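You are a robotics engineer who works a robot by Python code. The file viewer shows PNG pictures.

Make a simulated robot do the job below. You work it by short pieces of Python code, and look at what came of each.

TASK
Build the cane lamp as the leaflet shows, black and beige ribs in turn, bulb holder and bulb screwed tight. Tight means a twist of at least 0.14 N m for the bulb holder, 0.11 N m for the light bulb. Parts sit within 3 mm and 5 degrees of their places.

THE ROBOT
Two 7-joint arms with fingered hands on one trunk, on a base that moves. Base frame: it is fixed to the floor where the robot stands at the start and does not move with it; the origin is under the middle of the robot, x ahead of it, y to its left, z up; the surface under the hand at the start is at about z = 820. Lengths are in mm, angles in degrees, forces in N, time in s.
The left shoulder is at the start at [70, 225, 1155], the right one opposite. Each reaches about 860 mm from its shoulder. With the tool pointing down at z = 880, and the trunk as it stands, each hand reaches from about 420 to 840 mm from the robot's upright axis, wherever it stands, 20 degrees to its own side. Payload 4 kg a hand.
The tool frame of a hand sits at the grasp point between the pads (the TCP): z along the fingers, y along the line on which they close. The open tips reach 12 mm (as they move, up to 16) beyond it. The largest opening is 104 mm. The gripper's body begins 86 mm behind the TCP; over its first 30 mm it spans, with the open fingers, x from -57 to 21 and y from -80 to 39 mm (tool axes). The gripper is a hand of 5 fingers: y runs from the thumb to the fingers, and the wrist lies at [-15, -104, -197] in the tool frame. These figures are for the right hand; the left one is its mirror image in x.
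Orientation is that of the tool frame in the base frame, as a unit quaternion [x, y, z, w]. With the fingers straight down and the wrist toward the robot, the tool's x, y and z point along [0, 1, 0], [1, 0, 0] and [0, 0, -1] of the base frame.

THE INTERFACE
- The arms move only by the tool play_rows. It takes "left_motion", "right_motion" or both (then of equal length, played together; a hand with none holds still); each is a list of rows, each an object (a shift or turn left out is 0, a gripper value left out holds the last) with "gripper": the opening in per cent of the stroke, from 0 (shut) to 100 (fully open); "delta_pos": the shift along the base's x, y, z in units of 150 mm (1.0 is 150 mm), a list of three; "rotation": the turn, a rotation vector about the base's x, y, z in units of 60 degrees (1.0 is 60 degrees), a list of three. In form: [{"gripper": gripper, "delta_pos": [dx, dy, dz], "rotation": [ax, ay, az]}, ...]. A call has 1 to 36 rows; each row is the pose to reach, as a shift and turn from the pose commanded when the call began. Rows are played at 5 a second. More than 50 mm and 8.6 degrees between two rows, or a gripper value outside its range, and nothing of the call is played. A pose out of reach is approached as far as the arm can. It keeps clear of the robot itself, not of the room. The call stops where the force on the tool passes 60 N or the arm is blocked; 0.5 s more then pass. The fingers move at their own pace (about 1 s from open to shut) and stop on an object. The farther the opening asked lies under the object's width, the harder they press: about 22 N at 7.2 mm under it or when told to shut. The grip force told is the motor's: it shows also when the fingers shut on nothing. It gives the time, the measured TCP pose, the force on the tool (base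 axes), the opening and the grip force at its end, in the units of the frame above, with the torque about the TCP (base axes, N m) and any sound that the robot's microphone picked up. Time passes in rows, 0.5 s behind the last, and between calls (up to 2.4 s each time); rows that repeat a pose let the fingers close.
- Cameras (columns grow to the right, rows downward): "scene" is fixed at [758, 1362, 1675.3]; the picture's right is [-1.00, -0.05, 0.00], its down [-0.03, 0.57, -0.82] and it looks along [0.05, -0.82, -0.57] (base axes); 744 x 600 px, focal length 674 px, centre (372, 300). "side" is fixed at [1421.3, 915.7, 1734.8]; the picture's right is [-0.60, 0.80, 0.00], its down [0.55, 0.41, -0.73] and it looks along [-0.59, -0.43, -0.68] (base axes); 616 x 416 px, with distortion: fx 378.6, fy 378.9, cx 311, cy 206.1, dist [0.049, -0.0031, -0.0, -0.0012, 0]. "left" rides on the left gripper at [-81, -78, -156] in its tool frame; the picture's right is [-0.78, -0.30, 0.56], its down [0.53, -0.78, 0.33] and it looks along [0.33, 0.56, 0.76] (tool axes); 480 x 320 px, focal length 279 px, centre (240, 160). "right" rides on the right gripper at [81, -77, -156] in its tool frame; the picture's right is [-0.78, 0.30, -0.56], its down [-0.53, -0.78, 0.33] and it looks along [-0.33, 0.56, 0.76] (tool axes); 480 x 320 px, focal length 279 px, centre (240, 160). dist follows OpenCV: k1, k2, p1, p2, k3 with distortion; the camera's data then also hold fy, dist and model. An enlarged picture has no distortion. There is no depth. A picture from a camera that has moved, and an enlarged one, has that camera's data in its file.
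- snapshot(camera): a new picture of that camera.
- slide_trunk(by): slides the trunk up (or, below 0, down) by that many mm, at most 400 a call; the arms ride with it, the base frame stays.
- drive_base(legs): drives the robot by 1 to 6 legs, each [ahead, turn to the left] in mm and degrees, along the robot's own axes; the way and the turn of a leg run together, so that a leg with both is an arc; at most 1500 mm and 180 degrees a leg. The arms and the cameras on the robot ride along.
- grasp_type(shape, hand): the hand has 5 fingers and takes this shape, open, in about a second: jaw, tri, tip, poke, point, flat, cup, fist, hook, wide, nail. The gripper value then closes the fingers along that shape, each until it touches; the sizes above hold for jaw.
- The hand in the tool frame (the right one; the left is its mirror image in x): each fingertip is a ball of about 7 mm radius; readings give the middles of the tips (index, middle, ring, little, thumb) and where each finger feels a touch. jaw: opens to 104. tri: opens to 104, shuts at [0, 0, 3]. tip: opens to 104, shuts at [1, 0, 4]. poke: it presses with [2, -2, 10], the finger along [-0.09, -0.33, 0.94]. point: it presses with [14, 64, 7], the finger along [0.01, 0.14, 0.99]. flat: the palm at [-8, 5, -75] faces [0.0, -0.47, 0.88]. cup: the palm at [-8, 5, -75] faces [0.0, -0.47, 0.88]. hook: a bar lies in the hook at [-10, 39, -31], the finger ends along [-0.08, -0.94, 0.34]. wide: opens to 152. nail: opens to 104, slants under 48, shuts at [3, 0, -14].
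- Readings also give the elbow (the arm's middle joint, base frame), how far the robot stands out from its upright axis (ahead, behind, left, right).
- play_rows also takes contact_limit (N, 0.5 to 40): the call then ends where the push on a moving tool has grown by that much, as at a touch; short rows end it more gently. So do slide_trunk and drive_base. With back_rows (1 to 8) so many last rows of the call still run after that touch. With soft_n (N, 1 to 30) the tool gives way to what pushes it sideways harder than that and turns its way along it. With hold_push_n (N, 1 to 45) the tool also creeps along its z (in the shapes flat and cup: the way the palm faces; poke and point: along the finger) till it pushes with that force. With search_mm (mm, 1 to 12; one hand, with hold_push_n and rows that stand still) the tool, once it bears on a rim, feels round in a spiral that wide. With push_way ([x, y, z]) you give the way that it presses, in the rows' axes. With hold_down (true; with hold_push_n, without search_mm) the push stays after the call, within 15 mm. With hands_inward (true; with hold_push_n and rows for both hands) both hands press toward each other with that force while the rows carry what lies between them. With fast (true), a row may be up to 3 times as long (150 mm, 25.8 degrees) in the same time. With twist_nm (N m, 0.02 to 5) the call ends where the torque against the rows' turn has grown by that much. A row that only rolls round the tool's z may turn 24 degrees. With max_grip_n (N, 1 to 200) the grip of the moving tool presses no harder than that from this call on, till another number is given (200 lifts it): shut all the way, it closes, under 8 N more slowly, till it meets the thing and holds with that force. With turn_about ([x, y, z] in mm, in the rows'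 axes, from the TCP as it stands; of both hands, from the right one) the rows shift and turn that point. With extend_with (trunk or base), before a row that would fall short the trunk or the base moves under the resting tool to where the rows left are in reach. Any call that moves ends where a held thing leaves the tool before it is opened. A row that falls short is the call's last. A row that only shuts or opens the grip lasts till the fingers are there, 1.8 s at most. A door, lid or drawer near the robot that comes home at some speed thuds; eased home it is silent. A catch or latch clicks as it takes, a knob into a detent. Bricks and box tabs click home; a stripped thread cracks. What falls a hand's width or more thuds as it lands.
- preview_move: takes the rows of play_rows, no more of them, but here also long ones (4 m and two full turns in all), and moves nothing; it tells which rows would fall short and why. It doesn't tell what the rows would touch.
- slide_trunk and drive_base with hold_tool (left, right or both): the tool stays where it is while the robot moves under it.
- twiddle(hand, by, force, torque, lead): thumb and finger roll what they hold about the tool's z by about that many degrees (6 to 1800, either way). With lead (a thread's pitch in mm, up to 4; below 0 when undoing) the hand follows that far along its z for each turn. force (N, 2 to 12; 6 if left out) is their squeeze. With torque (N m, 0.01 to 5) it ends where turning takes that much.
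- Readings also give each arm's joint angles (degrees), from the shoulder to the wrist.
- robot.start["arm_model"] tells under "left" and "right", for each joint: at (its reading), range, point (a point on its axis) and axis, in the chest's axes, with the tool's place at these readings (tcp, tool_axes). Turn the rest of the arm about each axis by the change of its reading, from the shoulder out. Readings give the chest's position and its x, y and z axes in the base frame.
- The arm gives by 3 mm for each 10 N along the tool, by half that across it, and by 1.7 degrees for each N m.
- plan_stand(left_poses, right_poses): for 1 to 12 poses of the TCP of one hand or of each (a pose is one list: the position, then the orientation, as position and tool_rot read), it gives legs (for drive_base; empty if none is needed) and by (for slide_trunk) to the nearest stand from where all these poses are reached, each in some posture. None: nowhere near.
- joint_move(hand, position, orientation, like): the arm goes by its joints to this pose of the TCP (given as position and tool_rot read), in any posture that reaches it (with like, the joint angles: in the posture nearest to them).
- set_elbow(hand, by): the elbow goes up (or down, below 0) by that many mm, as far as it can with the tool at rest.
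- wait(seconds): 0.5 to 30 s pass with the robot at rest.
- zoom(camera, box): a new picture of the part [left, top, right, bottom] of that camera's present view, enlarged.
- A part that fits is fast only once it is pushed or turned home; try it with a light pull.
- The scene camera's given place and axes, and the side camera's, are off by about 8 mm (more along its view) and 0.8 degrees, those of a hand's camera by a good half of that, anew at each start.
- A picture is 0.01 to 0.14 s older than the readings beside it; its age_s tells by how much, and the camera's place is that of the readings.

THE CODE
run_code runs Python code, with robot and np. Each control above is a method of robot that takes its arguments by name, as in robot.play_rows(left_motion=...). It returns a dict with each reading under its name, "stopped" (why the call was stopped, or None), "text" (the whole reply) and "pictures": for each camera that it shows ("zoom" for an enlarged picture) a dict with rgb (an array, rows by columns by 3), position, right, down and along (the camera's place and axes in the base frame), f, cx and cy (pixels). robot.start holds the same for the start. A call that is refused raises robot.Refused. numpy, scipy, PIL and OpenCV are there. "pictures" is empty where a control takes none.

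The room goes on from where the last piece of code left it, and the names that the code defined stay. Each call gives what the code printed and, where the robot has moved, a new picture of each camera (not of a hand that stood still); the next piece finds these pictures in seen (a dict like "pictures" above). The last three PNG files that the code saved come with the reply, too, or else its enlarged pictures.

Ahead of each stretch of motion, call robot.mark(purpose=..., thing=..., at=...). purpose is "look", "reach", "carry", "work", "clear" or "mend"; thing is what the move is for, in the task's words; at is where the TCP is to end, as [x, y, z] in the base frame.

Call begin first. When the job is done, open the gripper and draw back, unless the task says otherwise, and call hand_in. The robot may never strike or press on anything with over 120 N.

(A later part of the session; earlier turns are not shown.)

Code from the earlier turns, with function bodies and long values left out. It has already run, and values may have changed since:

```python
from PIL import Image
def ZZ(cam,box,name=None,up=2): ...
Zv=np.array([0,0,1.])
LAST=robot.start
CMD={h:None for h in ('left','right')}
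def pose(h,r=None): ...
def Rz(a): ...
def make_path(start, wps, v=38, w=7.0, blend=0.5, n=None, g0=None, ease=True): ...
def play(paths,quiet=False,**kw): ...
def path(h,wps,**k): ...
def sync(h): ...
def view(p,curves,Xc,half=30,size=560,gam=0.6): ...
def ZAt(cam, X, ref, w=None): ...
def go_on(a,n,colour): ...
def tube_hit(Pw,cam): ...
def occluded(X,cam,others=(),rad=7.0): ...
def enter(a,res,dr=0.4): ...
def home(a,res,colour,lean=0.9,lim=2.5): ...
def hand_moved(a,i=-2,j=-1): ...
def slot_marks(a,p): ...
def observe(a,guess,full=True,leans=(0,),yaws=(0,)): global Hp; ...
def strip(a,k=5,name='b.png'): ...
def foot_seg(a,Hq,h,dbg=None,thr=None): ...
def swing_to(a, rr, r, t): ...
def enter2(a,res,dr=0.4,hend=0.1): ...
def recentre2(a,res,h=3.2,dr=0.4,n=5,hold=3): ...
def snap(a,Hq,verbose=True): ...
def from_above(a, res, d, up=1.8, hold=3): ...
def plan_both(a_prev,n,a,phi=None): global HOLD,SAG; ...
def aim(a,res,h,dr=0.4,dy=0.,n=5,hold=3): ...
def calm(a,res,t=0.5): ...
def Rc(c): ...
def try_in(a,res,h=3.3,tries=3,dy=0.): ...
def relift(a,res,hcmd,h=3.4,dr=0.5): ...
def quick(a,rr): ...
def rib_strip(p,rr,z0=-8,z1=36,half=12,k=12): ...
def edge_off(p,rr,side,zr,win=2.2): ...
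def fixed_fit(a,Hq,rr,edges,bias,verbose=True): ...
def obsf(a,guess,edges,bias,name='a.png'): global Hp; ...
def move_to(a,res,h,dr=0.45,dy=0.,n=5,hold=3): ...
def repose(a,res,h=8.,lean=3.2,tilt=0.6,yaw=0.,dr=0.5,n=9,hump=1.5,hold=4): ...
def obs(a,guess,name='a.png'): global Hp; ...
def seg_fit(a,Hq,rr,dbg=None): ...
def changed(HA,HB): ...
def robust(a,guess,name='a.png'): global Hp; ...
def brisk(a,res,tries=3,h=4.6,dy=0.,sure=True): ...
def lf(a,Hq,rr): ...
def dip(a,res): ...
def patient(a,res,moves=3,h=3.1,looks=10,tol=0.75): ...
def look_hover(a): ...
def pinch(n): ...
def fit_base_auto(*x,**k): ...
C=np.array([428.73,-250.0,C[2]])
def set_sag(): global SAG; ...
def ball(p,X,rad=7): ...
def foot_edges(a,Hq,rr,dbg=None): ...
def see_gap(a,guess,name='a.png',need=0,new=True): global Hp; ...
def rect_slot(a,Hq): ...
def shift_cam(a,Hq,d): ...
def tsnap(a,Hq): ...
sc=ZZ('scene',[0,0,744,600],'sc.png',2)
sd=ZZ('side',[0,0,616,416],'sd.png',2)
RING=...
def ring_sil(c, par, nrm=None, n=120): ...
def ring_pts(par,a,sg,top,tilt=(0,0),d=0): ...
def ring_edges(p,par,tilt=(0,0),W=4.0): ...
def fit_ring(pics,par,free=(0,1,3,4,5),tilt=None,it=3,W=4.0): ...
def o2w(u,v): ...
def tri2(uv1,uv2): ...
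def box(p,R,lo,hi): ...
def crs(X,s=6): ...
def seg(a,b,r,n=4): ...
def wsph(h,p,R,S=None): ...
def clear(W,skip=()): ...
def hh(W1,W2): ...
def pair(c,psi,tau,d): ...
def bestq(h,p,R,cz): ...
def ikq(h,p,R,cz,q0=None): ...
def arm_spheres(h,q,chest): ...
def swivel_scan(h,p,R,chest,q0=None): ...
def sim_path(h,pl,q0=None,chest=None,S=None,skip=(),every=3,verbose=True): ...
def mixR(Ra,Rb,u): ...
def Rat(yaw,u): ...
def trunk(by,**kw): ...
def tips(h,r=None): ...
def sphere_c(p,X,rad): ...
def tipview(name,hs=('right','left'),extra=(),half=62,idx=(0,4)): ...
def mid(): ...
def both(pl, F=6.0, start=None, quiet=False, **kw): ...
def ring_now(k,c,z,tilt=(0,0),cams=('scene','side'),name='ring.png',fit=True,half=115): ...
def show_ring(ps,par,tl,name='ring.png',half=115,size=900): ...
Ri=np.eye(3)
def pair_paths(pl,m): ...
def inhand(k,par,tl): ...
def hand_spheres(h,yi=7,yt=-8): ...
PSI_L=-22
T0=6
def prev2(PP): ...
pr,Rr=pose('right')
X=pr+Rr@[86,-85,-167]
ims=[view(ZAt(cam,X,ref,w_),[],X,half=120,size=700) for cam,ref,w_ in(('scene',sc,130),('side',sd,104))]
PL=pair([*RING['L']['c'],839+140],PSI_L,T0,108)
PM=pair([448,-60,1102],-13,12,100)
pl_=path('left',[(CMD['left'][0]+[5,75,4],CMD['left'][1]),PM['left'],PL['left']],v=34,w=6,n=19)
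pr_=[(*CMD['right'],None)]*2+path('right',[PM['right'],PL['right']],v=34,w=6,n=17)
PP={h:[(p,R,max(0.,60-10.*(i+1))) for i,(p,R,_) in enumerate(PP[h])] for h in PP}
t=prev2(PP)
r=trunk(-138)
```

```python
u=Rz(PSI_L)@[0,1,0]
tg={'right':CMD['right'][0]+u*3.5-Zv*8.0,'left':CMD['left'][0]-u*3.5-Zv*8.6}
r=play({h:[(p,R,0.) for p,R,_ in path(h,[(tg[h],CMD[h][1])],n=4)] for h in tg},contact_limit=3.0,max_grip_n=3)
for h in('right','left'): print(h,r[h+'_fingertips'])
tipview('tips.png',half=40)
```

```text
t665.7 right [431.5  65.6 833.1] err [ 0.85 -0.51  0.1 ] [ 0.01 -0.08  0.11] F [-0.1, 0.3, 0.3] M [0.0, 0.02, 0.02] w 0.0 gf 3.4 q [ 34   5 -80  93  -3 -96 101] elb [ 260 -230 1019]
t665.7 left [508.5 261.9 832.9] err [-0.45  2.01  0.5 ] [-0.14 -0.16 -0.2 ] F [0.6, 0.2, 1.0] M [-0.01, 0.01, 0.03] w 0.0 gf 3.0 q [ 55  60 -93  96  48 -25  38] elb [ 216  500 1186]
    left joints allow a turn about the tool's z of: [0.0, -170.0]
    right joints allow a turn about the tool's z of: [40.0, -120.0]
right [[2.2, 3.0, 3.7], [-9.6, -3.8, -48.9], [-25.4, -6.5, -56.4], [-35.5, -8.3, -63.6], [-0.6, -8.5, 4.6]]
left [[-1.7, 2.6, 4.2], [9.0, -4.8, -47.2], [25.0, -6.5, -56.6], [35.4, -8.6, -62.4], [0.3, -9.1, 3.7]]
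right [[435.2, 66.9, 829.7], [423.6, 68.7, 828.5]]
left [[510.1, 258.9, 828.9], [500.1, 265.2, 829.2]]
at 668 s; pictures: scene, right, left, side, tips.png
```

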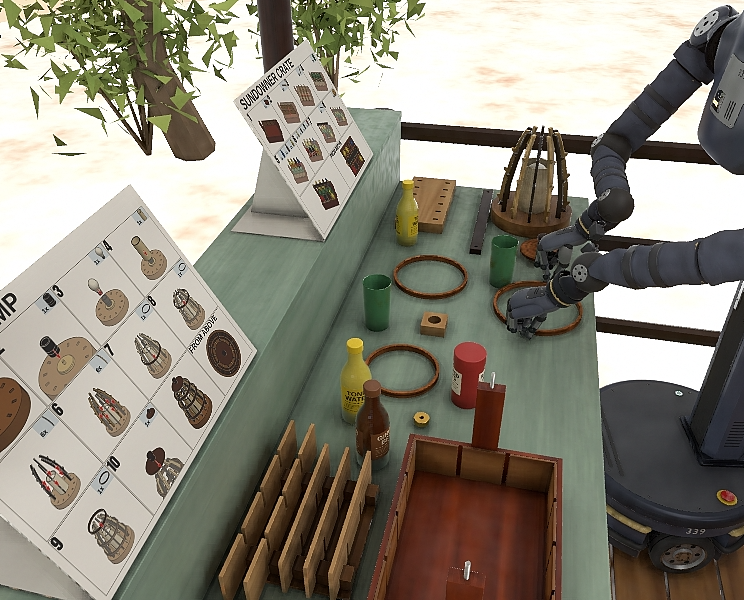

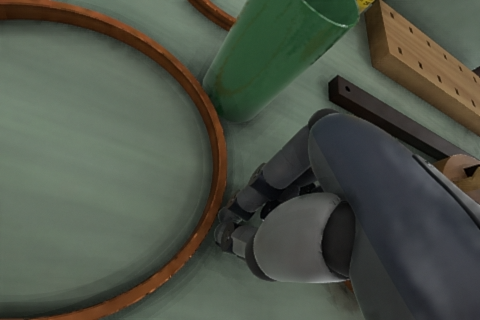

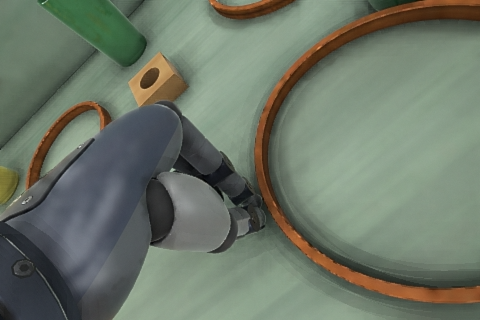

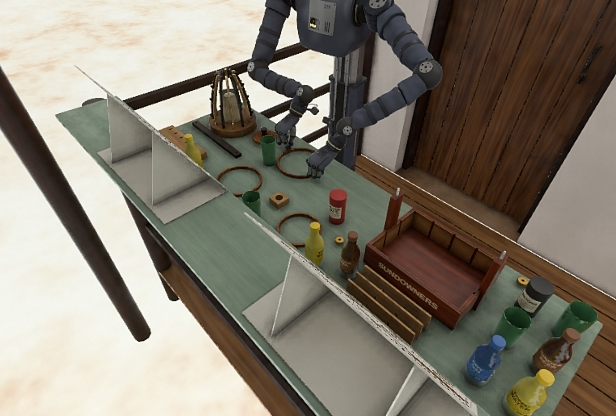

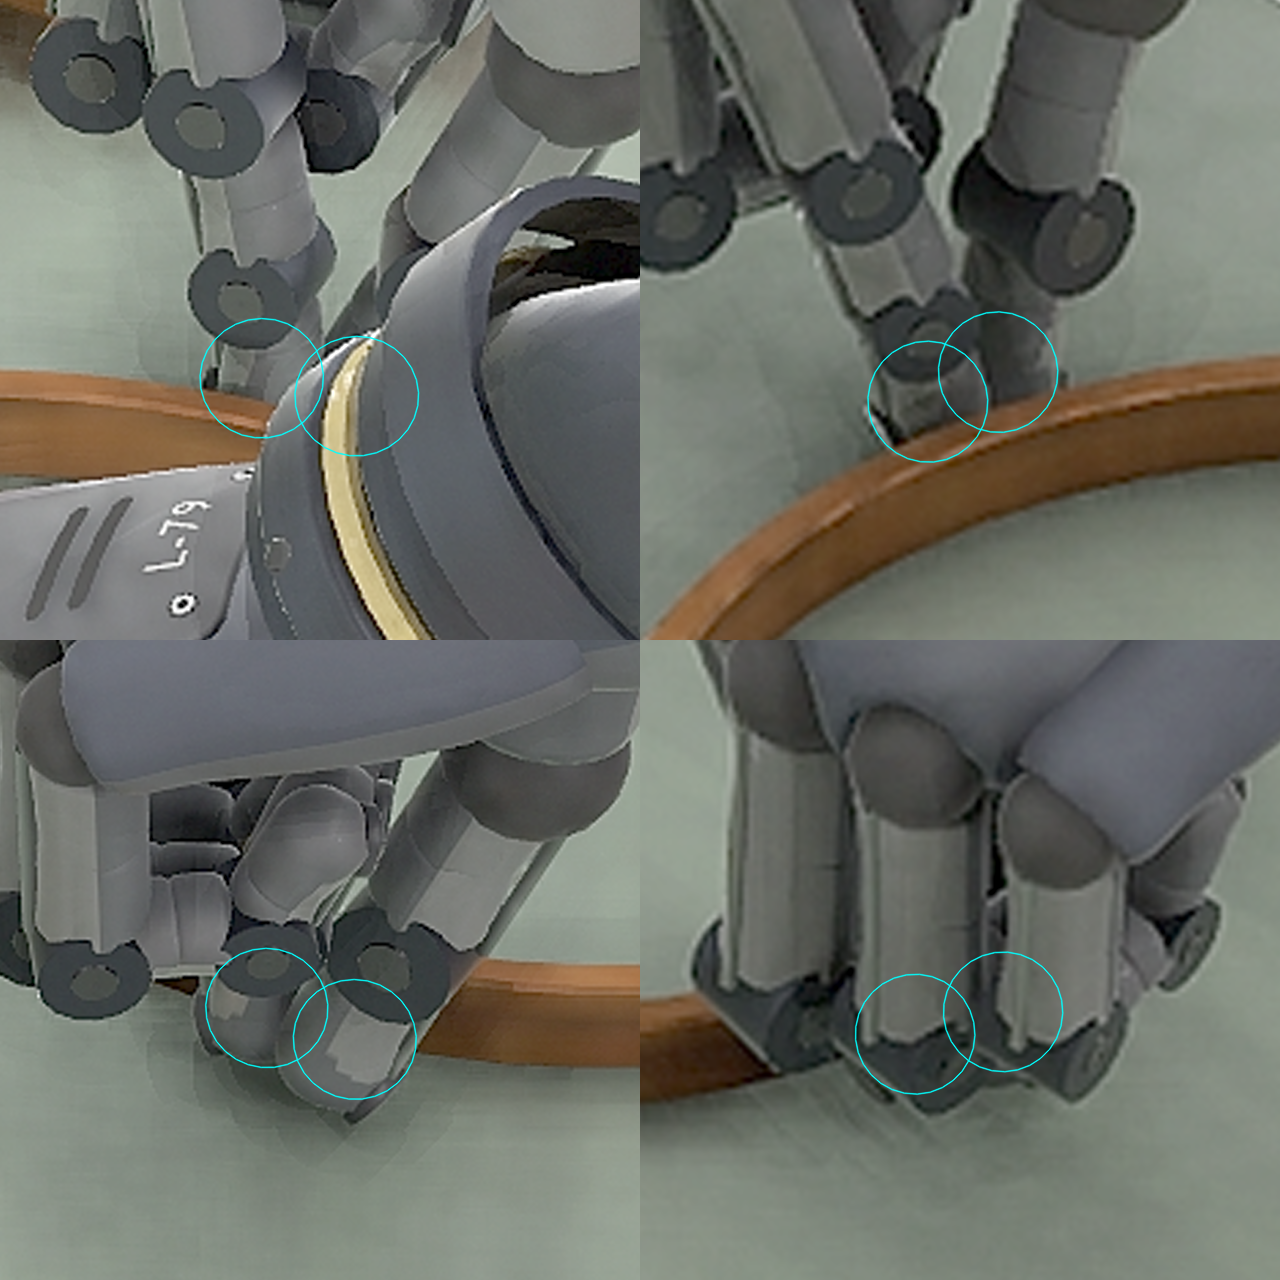

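```python
m=mid()
r=both([(m-Zv*0.6,np.eye(3))]*8,8.0)
for h in('right','left'): print(h,r[h+'_fingertips'])
tipview('tips.png',half=40)
o=ring_now('L',RING['L']['c'],819.8); H2=inhand('L',o[1],o[2])
```

```text
t672.1 left [506.5 256.2 833.5] err [0. 0. 0.] [0. 0. 0.] F [4.0, 6.6, 1.6] M [0.02, -0.01, 0.06] w 0.0 gf 3.3 q [ 54  60 -92  97  45 -26  40] elb [ 219  498 1183]
t672.1 right [433.   71.9 832.1] err [0. 0. 0.] [0. 0. 0.] F [-3.9, -6.6, 2.4] M [-0.01, 0.01, -0.02] w 0.0 gf 3.3 q [ 34   4 -80  91  -3 -96 101] elb [ 262 -228 1022]
    left_mean force: [2.3, 5.91, 1.34]
    right_mean force: [-3.12, -5.88, 2.06]
    right_touch: [[4.6, 3.9, 3.0], -, -, -, -]
    left joints allow a turn about the tool's z of: [10.0, -160.0]
    right joints allow a turn about the tool's z of: [30.0, -110.0]
mid [469.8 164.  832.8] half gap 99.2
right [1.9, 5.1, 4.1] [-1.0, -5.5, 3.4]
left [-1.3, 5.0, 3.9] [1.2, -6.3, 3.0]
right [[1.9, 5.1, 4.1], [-9.1, -3.6, -53.2], [-25.4, -5.5, -60.5], [-35.7, -6.8, -65.1], [-1.0, -5.5, 3.4]]
left [[-1.3, 5.0, 3.9], [9.4, -2.9, -52.8], [25.1, -5.7, -60.4], [36.3, -6.6, -66.2], [1.2, -6.3, 3.0]]
right [[438.6, 72.1, 828.2], [427.7, 73.4, 828.6]]
left [[510.5, 252.8, 829.8], [501.0, 259.4, 830.4]]
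ring [471.  163.5 819.9] tilt [-0.16 -0.01] res 0.15 [171, 157]
right ring [469.98 163.08 819.78] [ 0.31 -0.37] res 0.07 [120] edge in tool [[11.63, -36.3, 2.02], [11.67, 35.33, 1.77]]
left ring [470.39 164.74 820.67] [-0.21 -0.01] res 0.08 [146] edge in tool [[-12.03, 36.74, 0.6], [-12.4, -34.88, 0.59]]
at 672 s; pictures: scene, right, left, side, tips.png, ring.png
```

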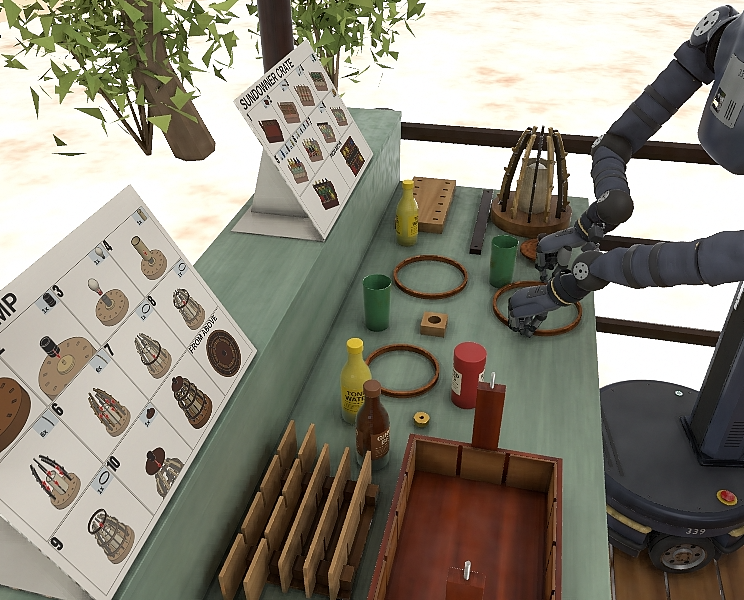

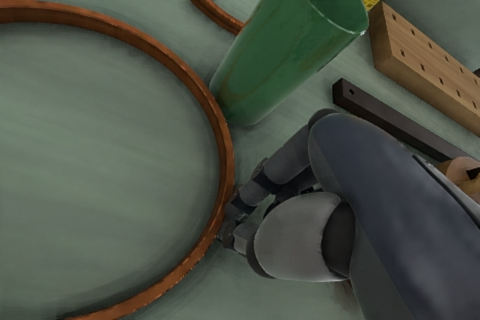

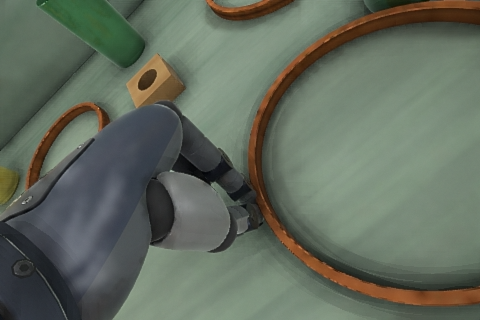

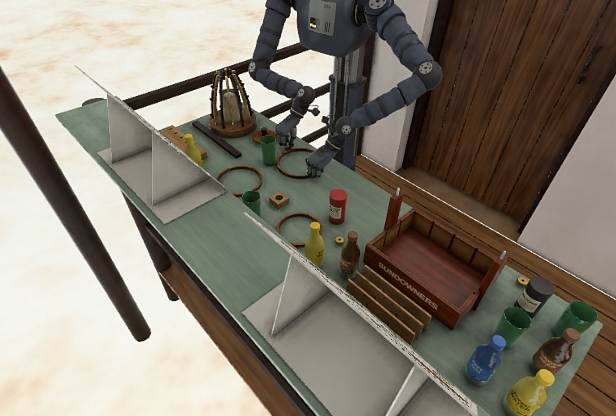

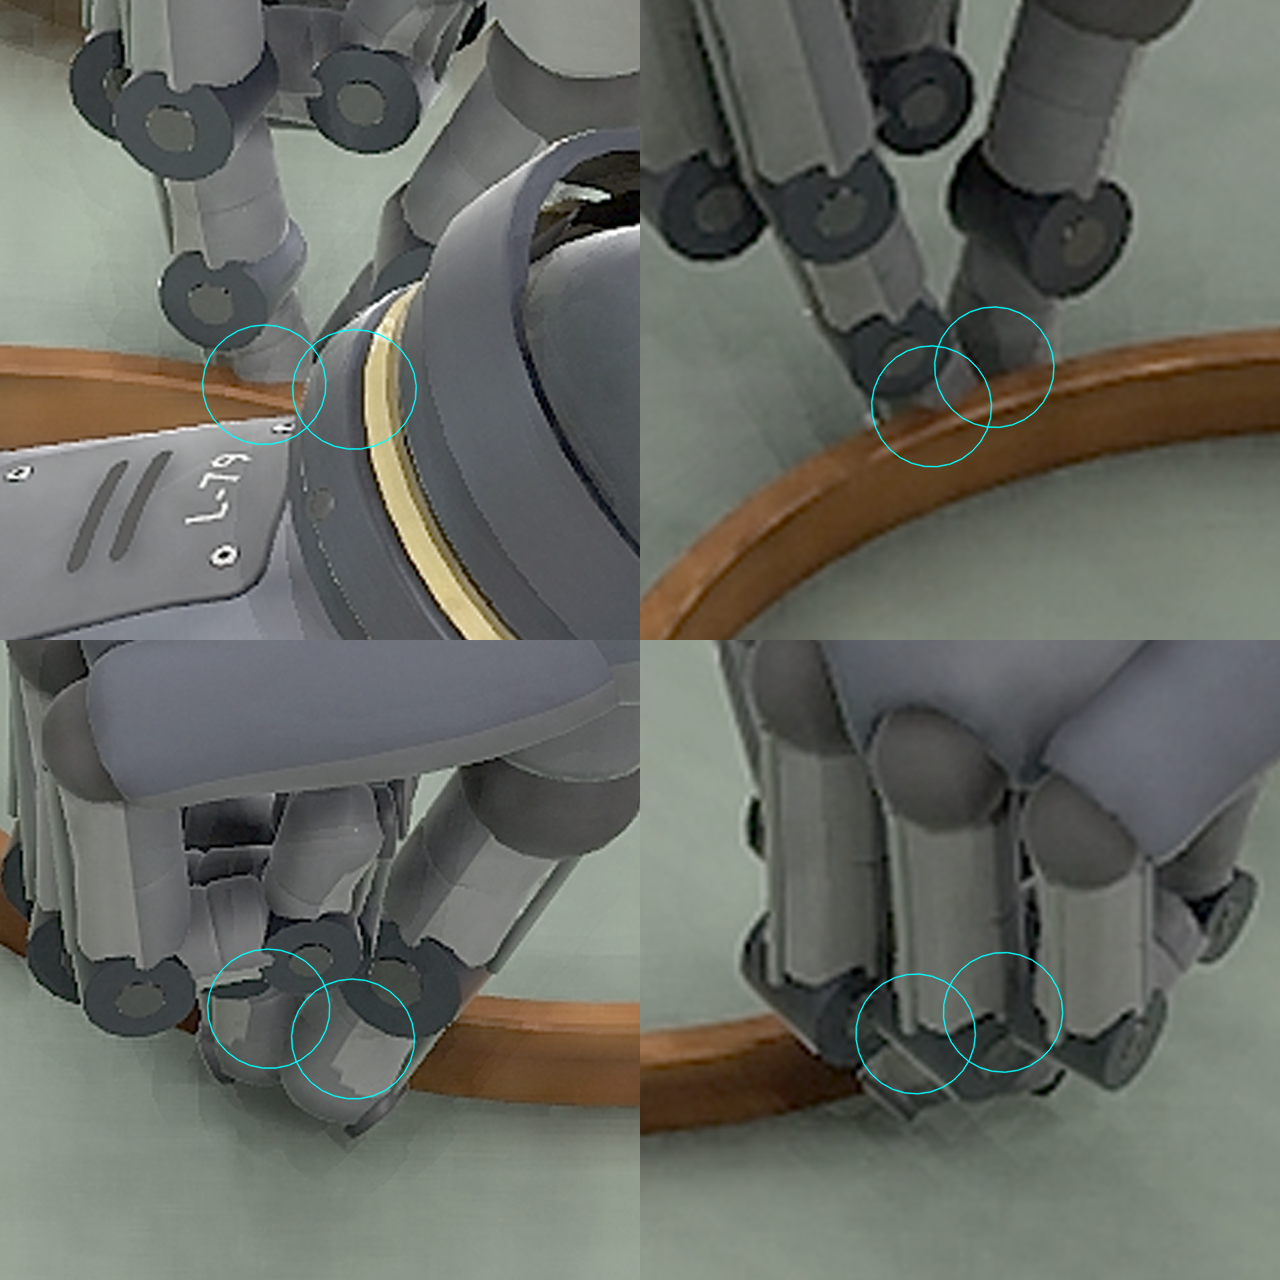

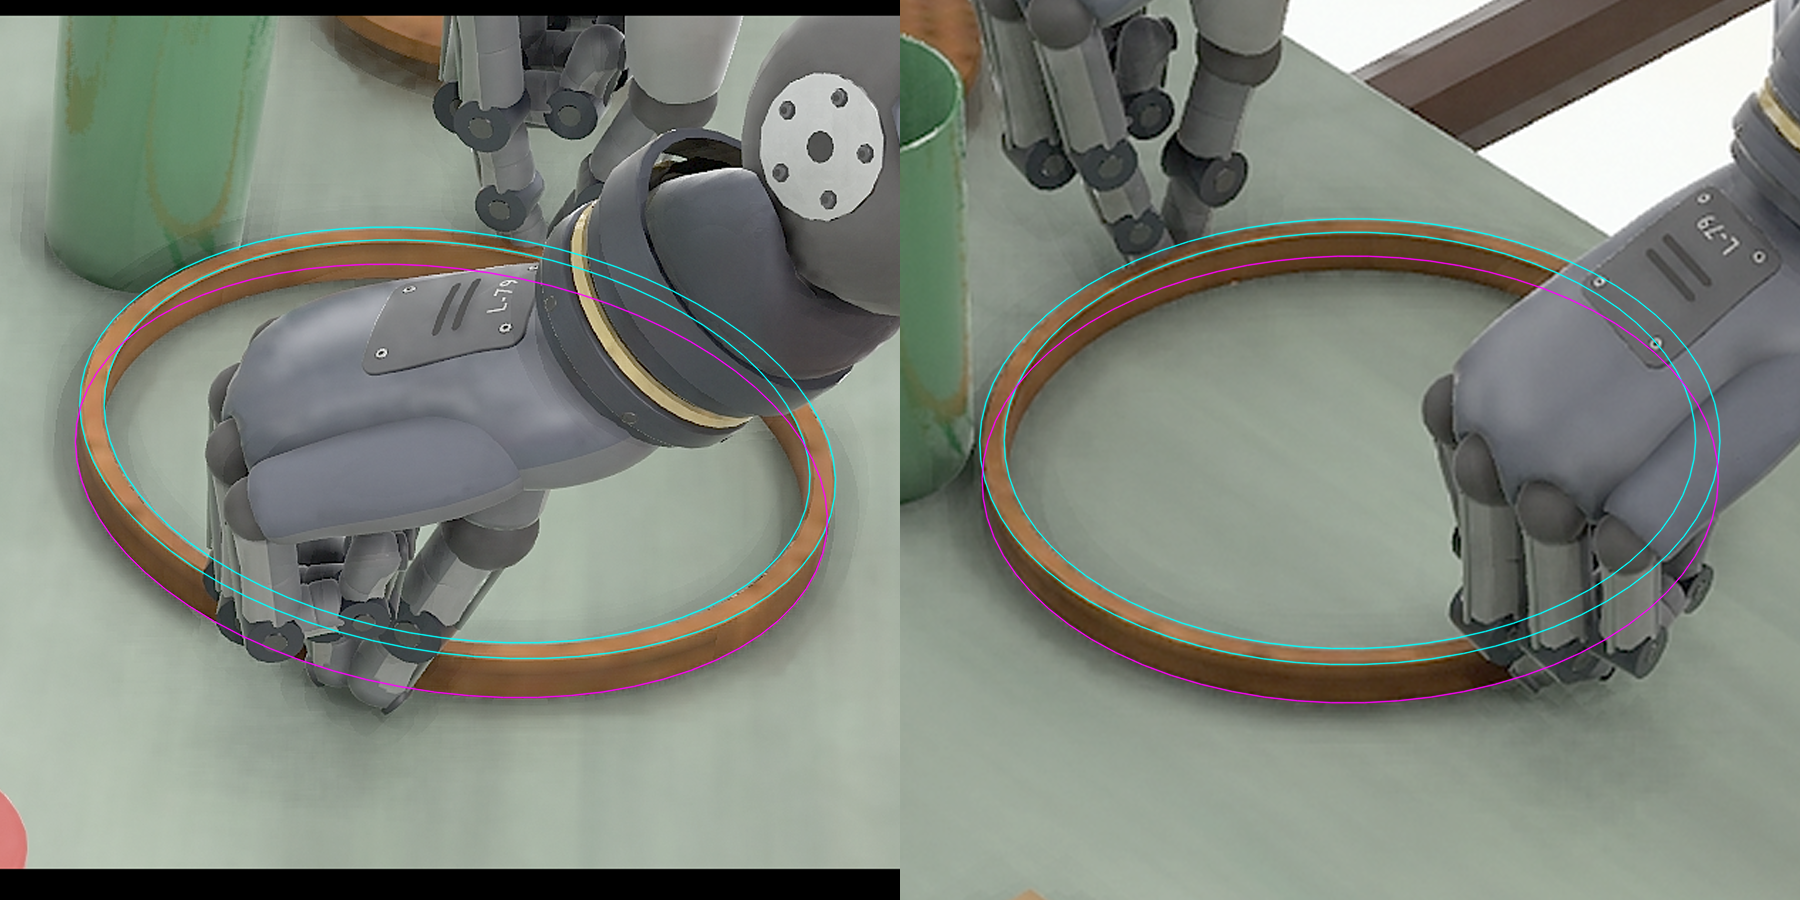

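```python
robot.mark(purpose='carry',thing='large ring',at=[float(x) for x in pair([C[0],C[1],894],PSI_L-49,T0,99)['right'][0]])
m=mid()
r=both([(m+Zv*z,np.eye(3)) for z in(1,3,7,13,19,25,29,30)],8.0)
for h in('right','left'): print(h,r[h+'_fingertips'])
tipview('tips.png',half=40)
o=ring_now('L',o[1][:2],mid()[2]-13); H2=inhand('L',o[1],o[2])
```

```text
t674.1 left [506.8 256.8 861.4] err [0. 0. 0.] [0. 0. 0.] F [2.8, 8.7, 0.2] M [0.0, 0.04, 0.04] w 0.0 gf 3.4 q [ 57  62 -91 102  48 -29  39] elb [ 214  510 1198]
t674.1 right [434.4  71.4 859.6] err [0. 0. 0.] [0. 0. 0.] F [-2.7, -7.8, -0.9] M [-0.06, 0.02, -0.04] w 0.0 gf 2.8 q [  36    3  -78   95   -2 -100   99] elb [ 267 -225 1022]
    left_touch: [[-4.3, 5.4, 3.3], -, -, -, -]
    right_touch: [[4.0, 3.6, 2.8], -, -, -, -]
    left joints allow a turn about the tool's z of: [10.0, -160.0]
    right joints allow a turn about the tool's z of: [30.0, -100.0]
mid [470.6 164.1 860.5] half gap 99.5
right [0.9, 5.4, 4.1] [-1.6, -4.8, 2.7]
left [-1.3, 5.0, 3.9] [1.2, -6.3, 3.0]
right [[0.9, 5.4, 4.1], [-9.1, -3.6, -53.2], [-25.2, -7.1, -59.7], [-35.7, -6.8, -65.1], [-1.6, -4.8, 2.7]]
left [[-1.3, 5.0, 3.9], [9.4, -2.9, -52.8], [25.1, -5.7, -60.4], [36.3, -6.6, -66.2], [1.2, -6.3, 3.0]]
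right [[439.9, 70.6, 855.6], [429.5, 72.0, 856.8]]
left [[510.8, 253.4, 857.7], [501.3, 260.0, 858.3]]
ring [472.3 162.9 847.9] tilt [0.24 0.54] res 0.08 [152, 150]
right ring [472.9  162.23 849.1 ] [0.72 0.39] res 0.08 [112] edge in tool [[12.29, -36.37, 1.5], [11.19, 35.24, 2.28]]
left ring [471.82 162.99 848.6 ] [0.35 0.43] res 0.08 [137] edge in tool [[-10.18, 36.61, 1.3], [-12.03, -34.99, 0.7]]
at 674 s; pictures: scene, right, left, side, tips.png, ring.png
```

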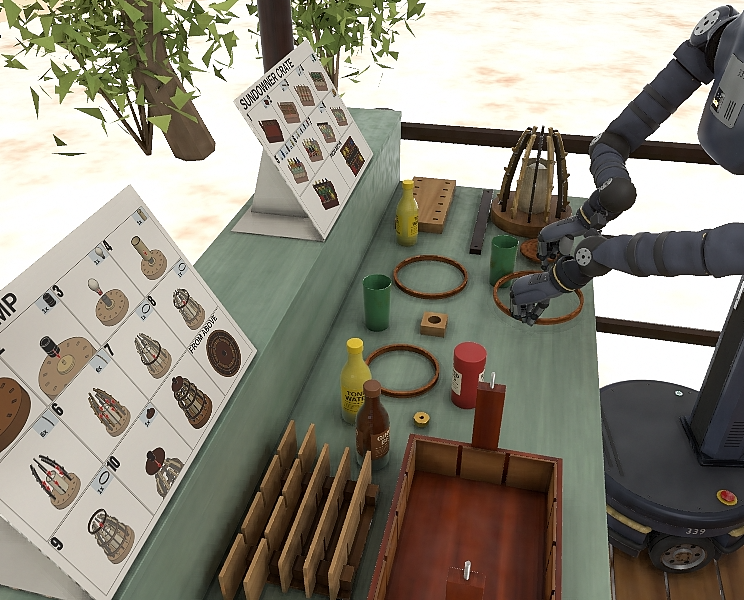

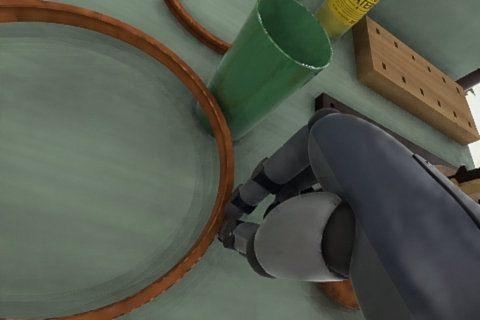

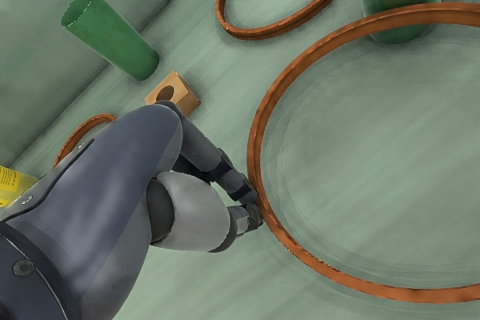

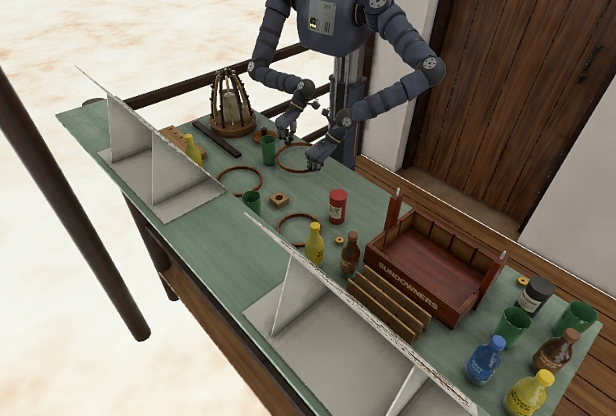

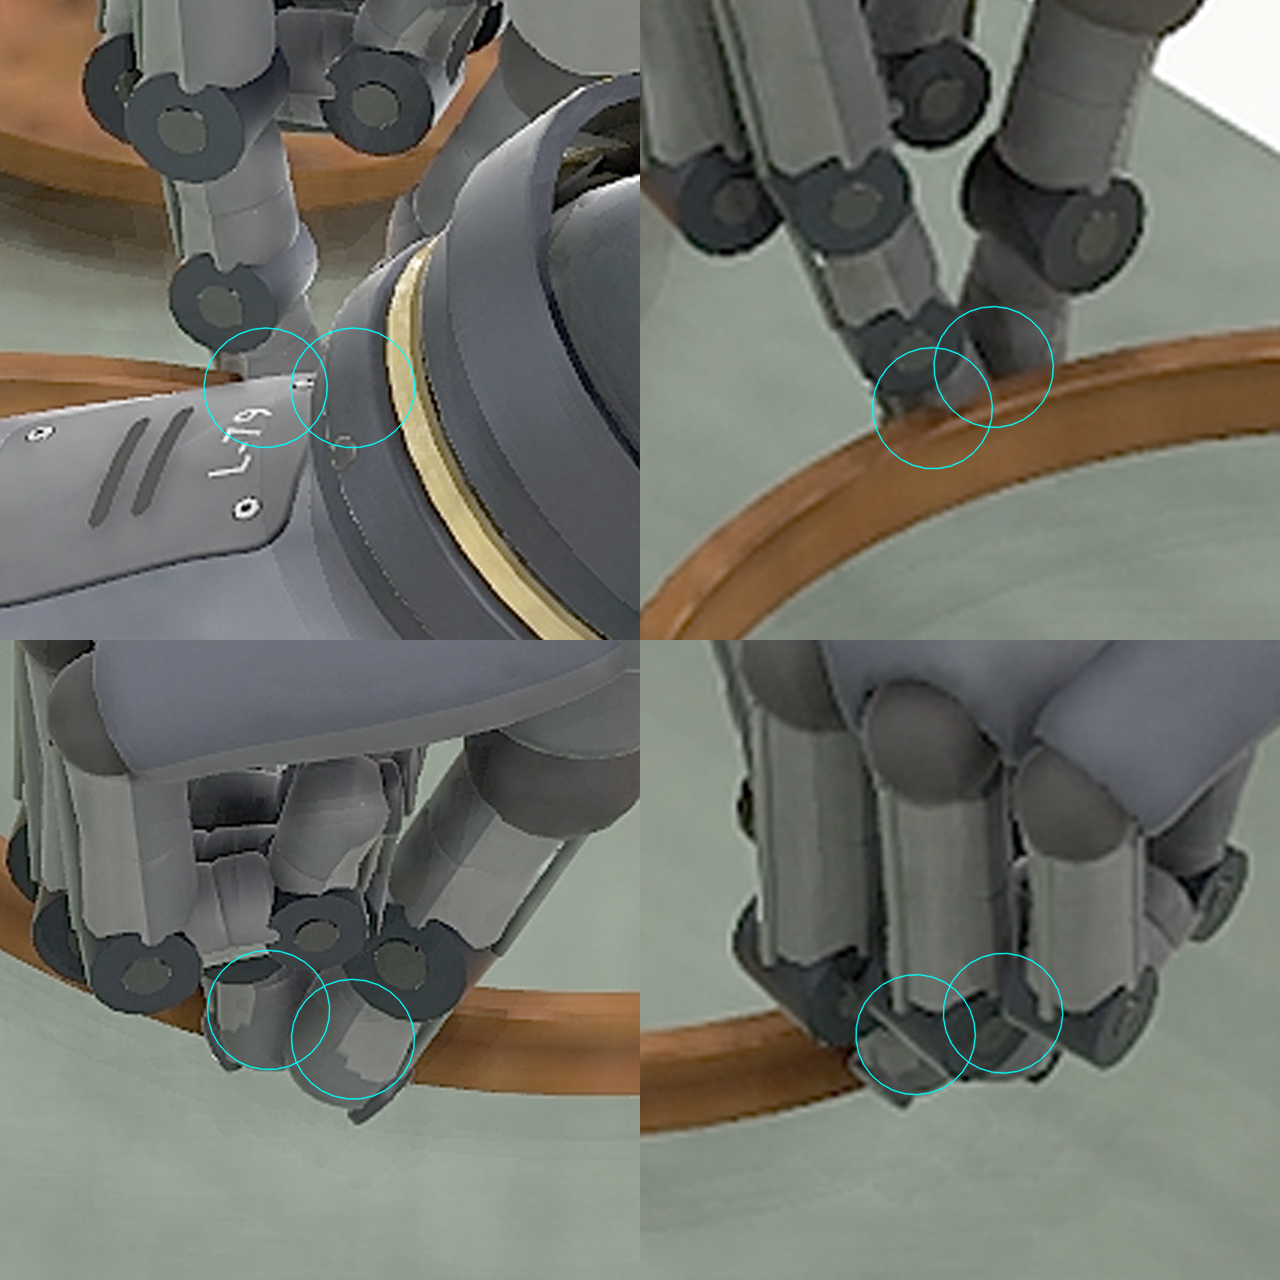

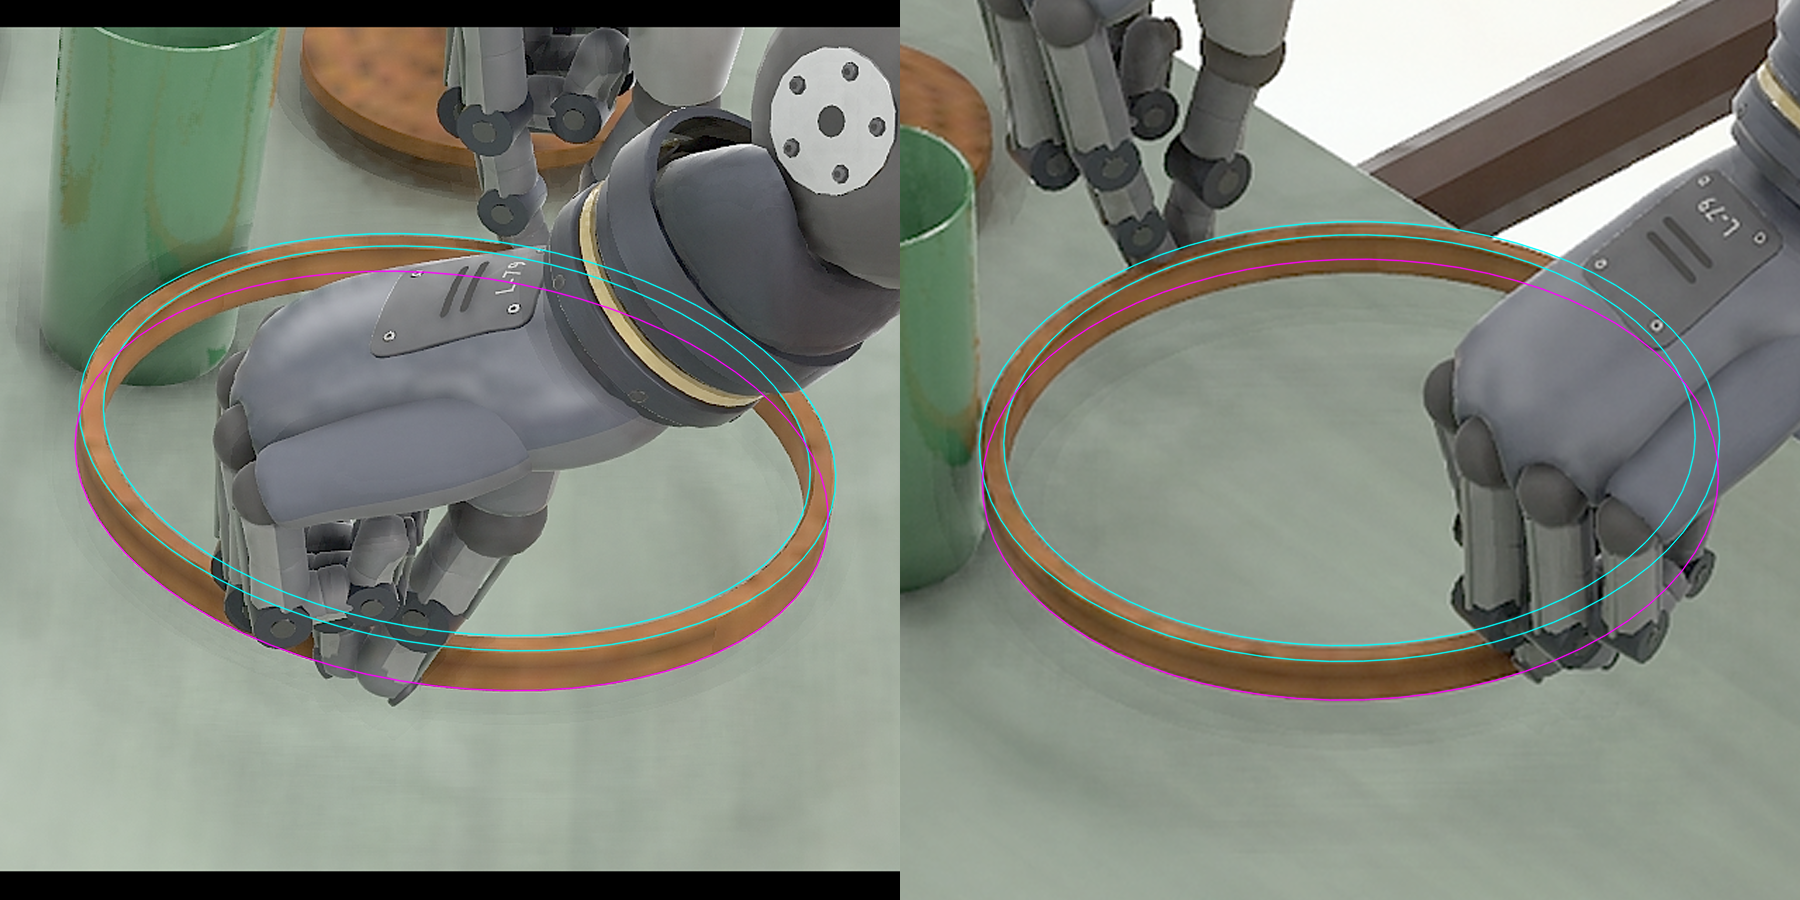

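```python
def inhand(k,par,tl,quiet=False):
    out={}; s_=''
    for h in('right','left'):
        try:
            p=ZZ(h,[0,0,480,320]); q,t,e,n=fit_ring([p],par,(0,1,2),tilt=tl,W=4.0)
        except Exception as ex:
            print(h,'no fit'); continue
        Rc=np.array([p['right'],p['down'],p['along']]); pt,Rt=pose(h)
        ang=np.arctan2(*(pt-q[:3])[[1,0]])+np.array([-0.39,0,0.39])
        P=ring_pts(q,ang,np.ones(3),np.ones(3)>0,t)
        cam0=np.array([81 if h=='right' else -81,-77.5,-156.]); s=1 if h=='right' else -1
        A=np.array([[-0.78,0.30*s,-0.56*s],[-0.53*s,-0.78,0.33],[-0.33*s,0.56,0.76]]); U,_,V=np.linalg.svd(A); A=U@V
        T=((P-p['position'])@Rc.T)@A+cam0
        print(h,'ring',q[:3].round(1),t.round(2),'res',round(e,2),n,'edge x %.2f z %.2f slope %.2f'%(T[1,0],(T[0,2]+T[2,2])/2,np.degrees((T[2,2]-T[0,2])/(T[2,1]-T[0,1]))))
        out[h]=p
    return out
H2=inhand('L',o[1],o[2])
m=mid(); pl=make_path((m,Ri),[(m+Zv*85+[-1.5,1.5,0],Ri)],v=9)
r=both(pl,7.5)
o=ring_now('L',o[1][:2]+[-1.5,1.5],mid()[2]-13,tilt=o[2]); H2=inhand('L',o[1],o[2])
```

```text
right ring [472.9 162.3 849.1] [0.69 0.4 ] res 0.07 [113] edge x 4.74 z 1.81 slope 0.62
left ring [471.8 163.  848.6] [0.38 0.41] res 0.08 [135] edge x -4.09 z 0.95 slope 0.47
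t677.0 left [505.2 258.6 946.5] err [0. 0. 0.] [0. 0. 0.] F [3.7, 7.7, -0.1] M [0.03, -0.02, 0.07] w 0.0 gf 3.0 q [ 65  68 -88 111  58 -38  34] elb [ 196  524 1233]
t677.0 right [432.7  73.1 945.3] err [0. 0. 0.] [0. 0. 0.] F [-3.7, -8.4, -0.8] M [-0.02, -0.01, -0.08] w 0.0 gf 3.7 q [  40    1  -72  104    1 -113   94] elb [ 285 -211 1041]
    left_touch: [[-4.0, 5.1, 3.3], -, -, -, -]
    right_touch: [[3.3, 4.0, 3.1], -, -, -, -]
    left joints allow a turn about the tool's z of: [190.0, -140.0]
    right joints allow a turn about the tool's z of: [0.0, -270.0]
mid [469.  165.9 945.9] half gap 99.6
right [0.9, 5.4, 4.1] [-1.6, -4.8, 2.7]
left [-1.3, 5.0, 3.9] [1.2, -6.3, 3.0]
ring [471.2 164.7 933. ] tilt [0.2  0.37] res 0.08 [109, 137]
right ring [470.3 165.  932.5] [0.48 0.37] res 0.09 [89] edge x 4.90 z 1.51 slope 0.55
left ring [470.5 165.7 933.6] [0.28 0.46] res 0.08 [119] edge x -4.13 z 0.94 slope 0.52
at 677 s; pictures: scene, right, left, side, ring.png
```

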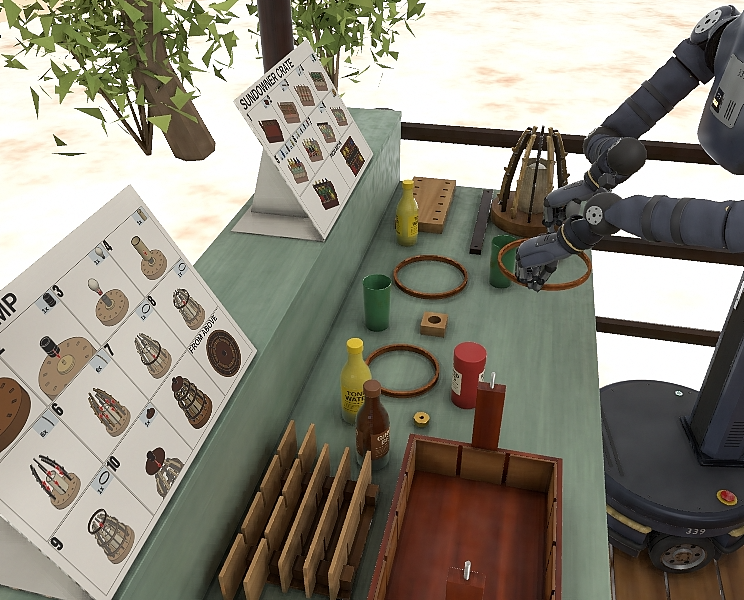

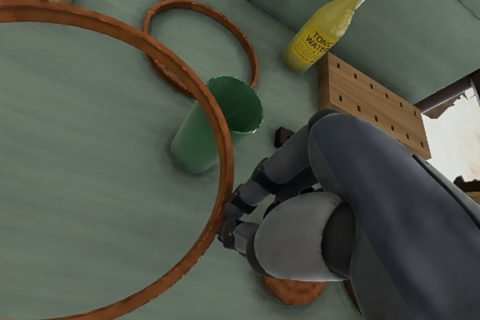

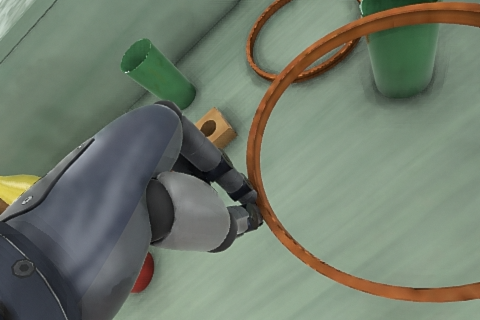

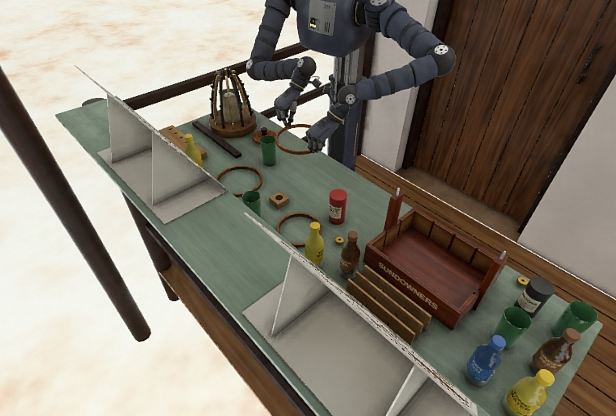

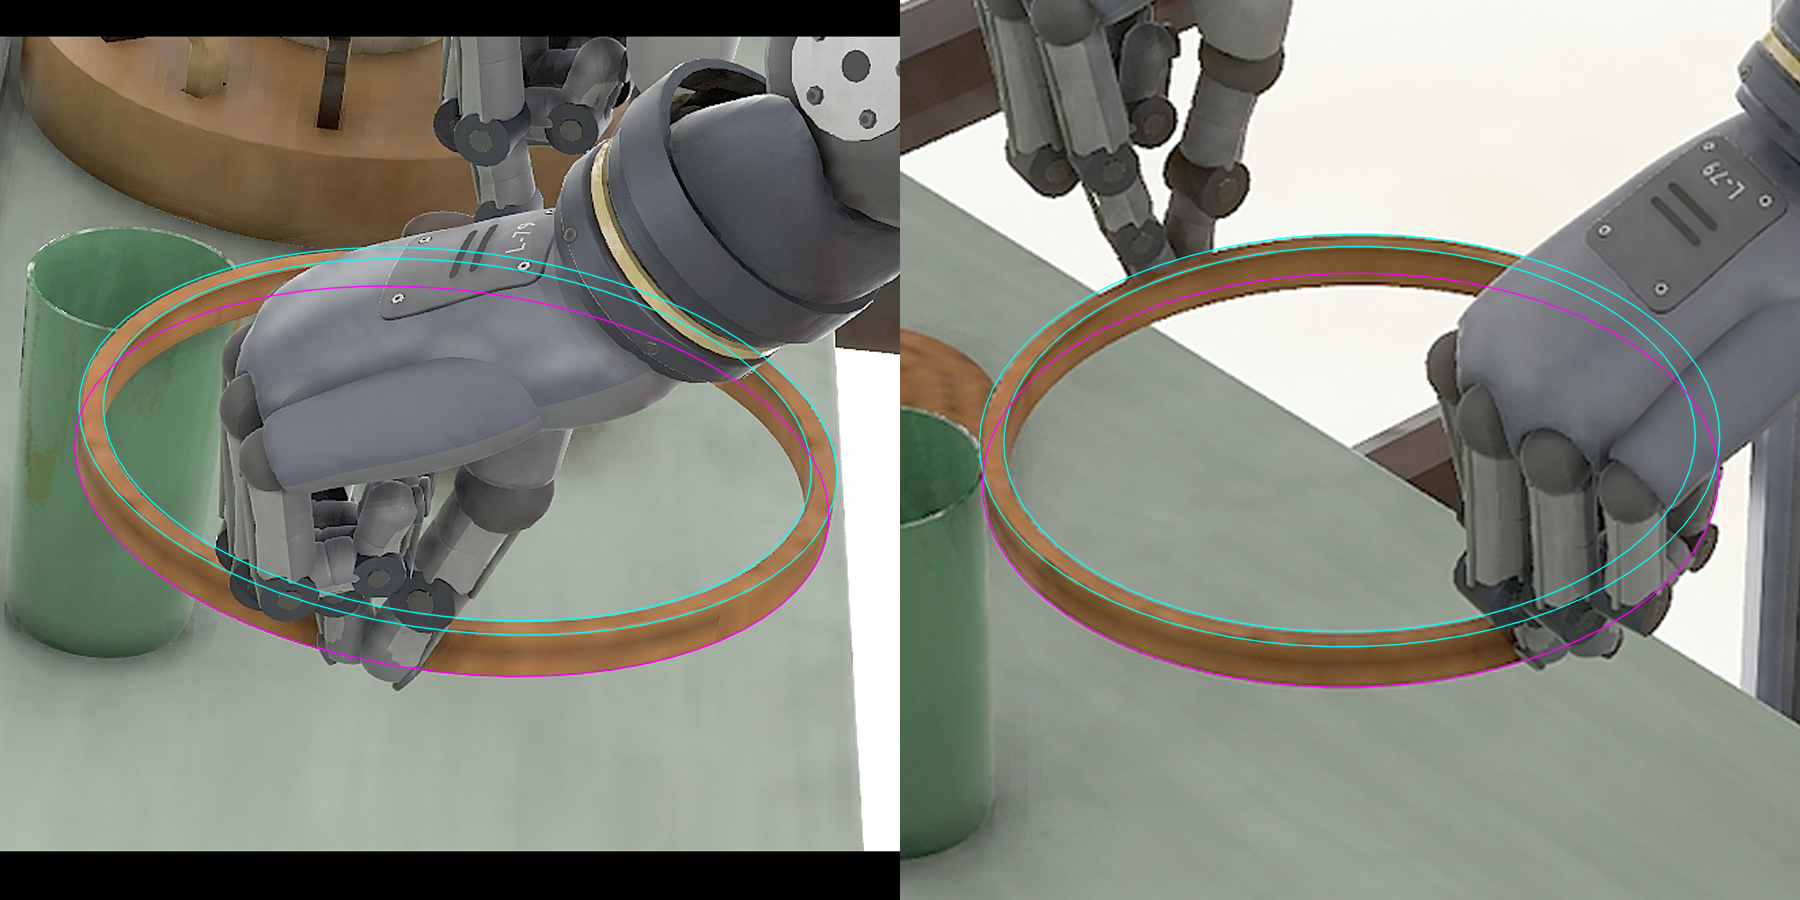

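```python
print(LAST['trunk travel left (down, up)'])
r=trunk(147); sync('left'); sync('right')
o=ring_now('L',o[1][:2],o[1][2]+147,tilt=o[2]); H2=inhand('L',o[1],o[2])
print(r['robot x, y, heading'],r['stands out'])
b=np.array(r['robot x, y, heading']); v1=o[1][:2]-b[:2]; v2=C[:2]-b[:2]
print(np.linalg.norm(v1),np.linalg.norm(v2),np.degrees(np.arctan2(v2[1],v2[0])-np.arctan2(v1[1],v1[0])))
```

```text
[-785.0, 155.0]
t679.4 left [ 505.4  258.  1091.9] err [ 0.2 -0.6 -1.6] [0. 0. 0.] F [3.5, 7.4, -0.3] M [0.02, -0.02, 0.08] w 0.0 gf 2.8 q [ 65  68 -87 111  59 -39  34] elb [ 199  526 1377]
t679.4 right [ 432.4   73.  1092.9] err [-0.3 -0.1  0.6] [0. 0. 0.] F [-3.5, -6.8, -0.4] M [-0.01, 0.02, -0.01] w 0.0 gf 3.6 q [  40    1  -72  105    1 -114   93] elb [ 289 -213 1185]
    left_touch: [[-3.4, 4.3, 2.4], -, -, -, -]
    right_touch: [[4.2, 4.1, 3.1], -, -, -, -]
chest 1292.9 -> [0.9, -0.7, 1433.4]
ring [ 471.2  164.3 1078.9] tilt [0.21 0.4 ] res 0.16 [91, 119]
right ring [ 471.   164.4 1078.5] [0.3  0.21] res 0.08 [107] edge x 4.92 z 1.59 slope 0.23
left ring [ 470.5  166.3 1080.1] [0.16 0.42] res 0.08 [128] edge x -4.12 z 1.12 slope 0.43
[-0.7, 0.5, -0.3] [558.0, 270.0, 594.0, 308.0]
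499.5351296906735 497.15226530711897 -49.39753731792693
at 679 s; pictures: scene, right, left, side, ring.png
```

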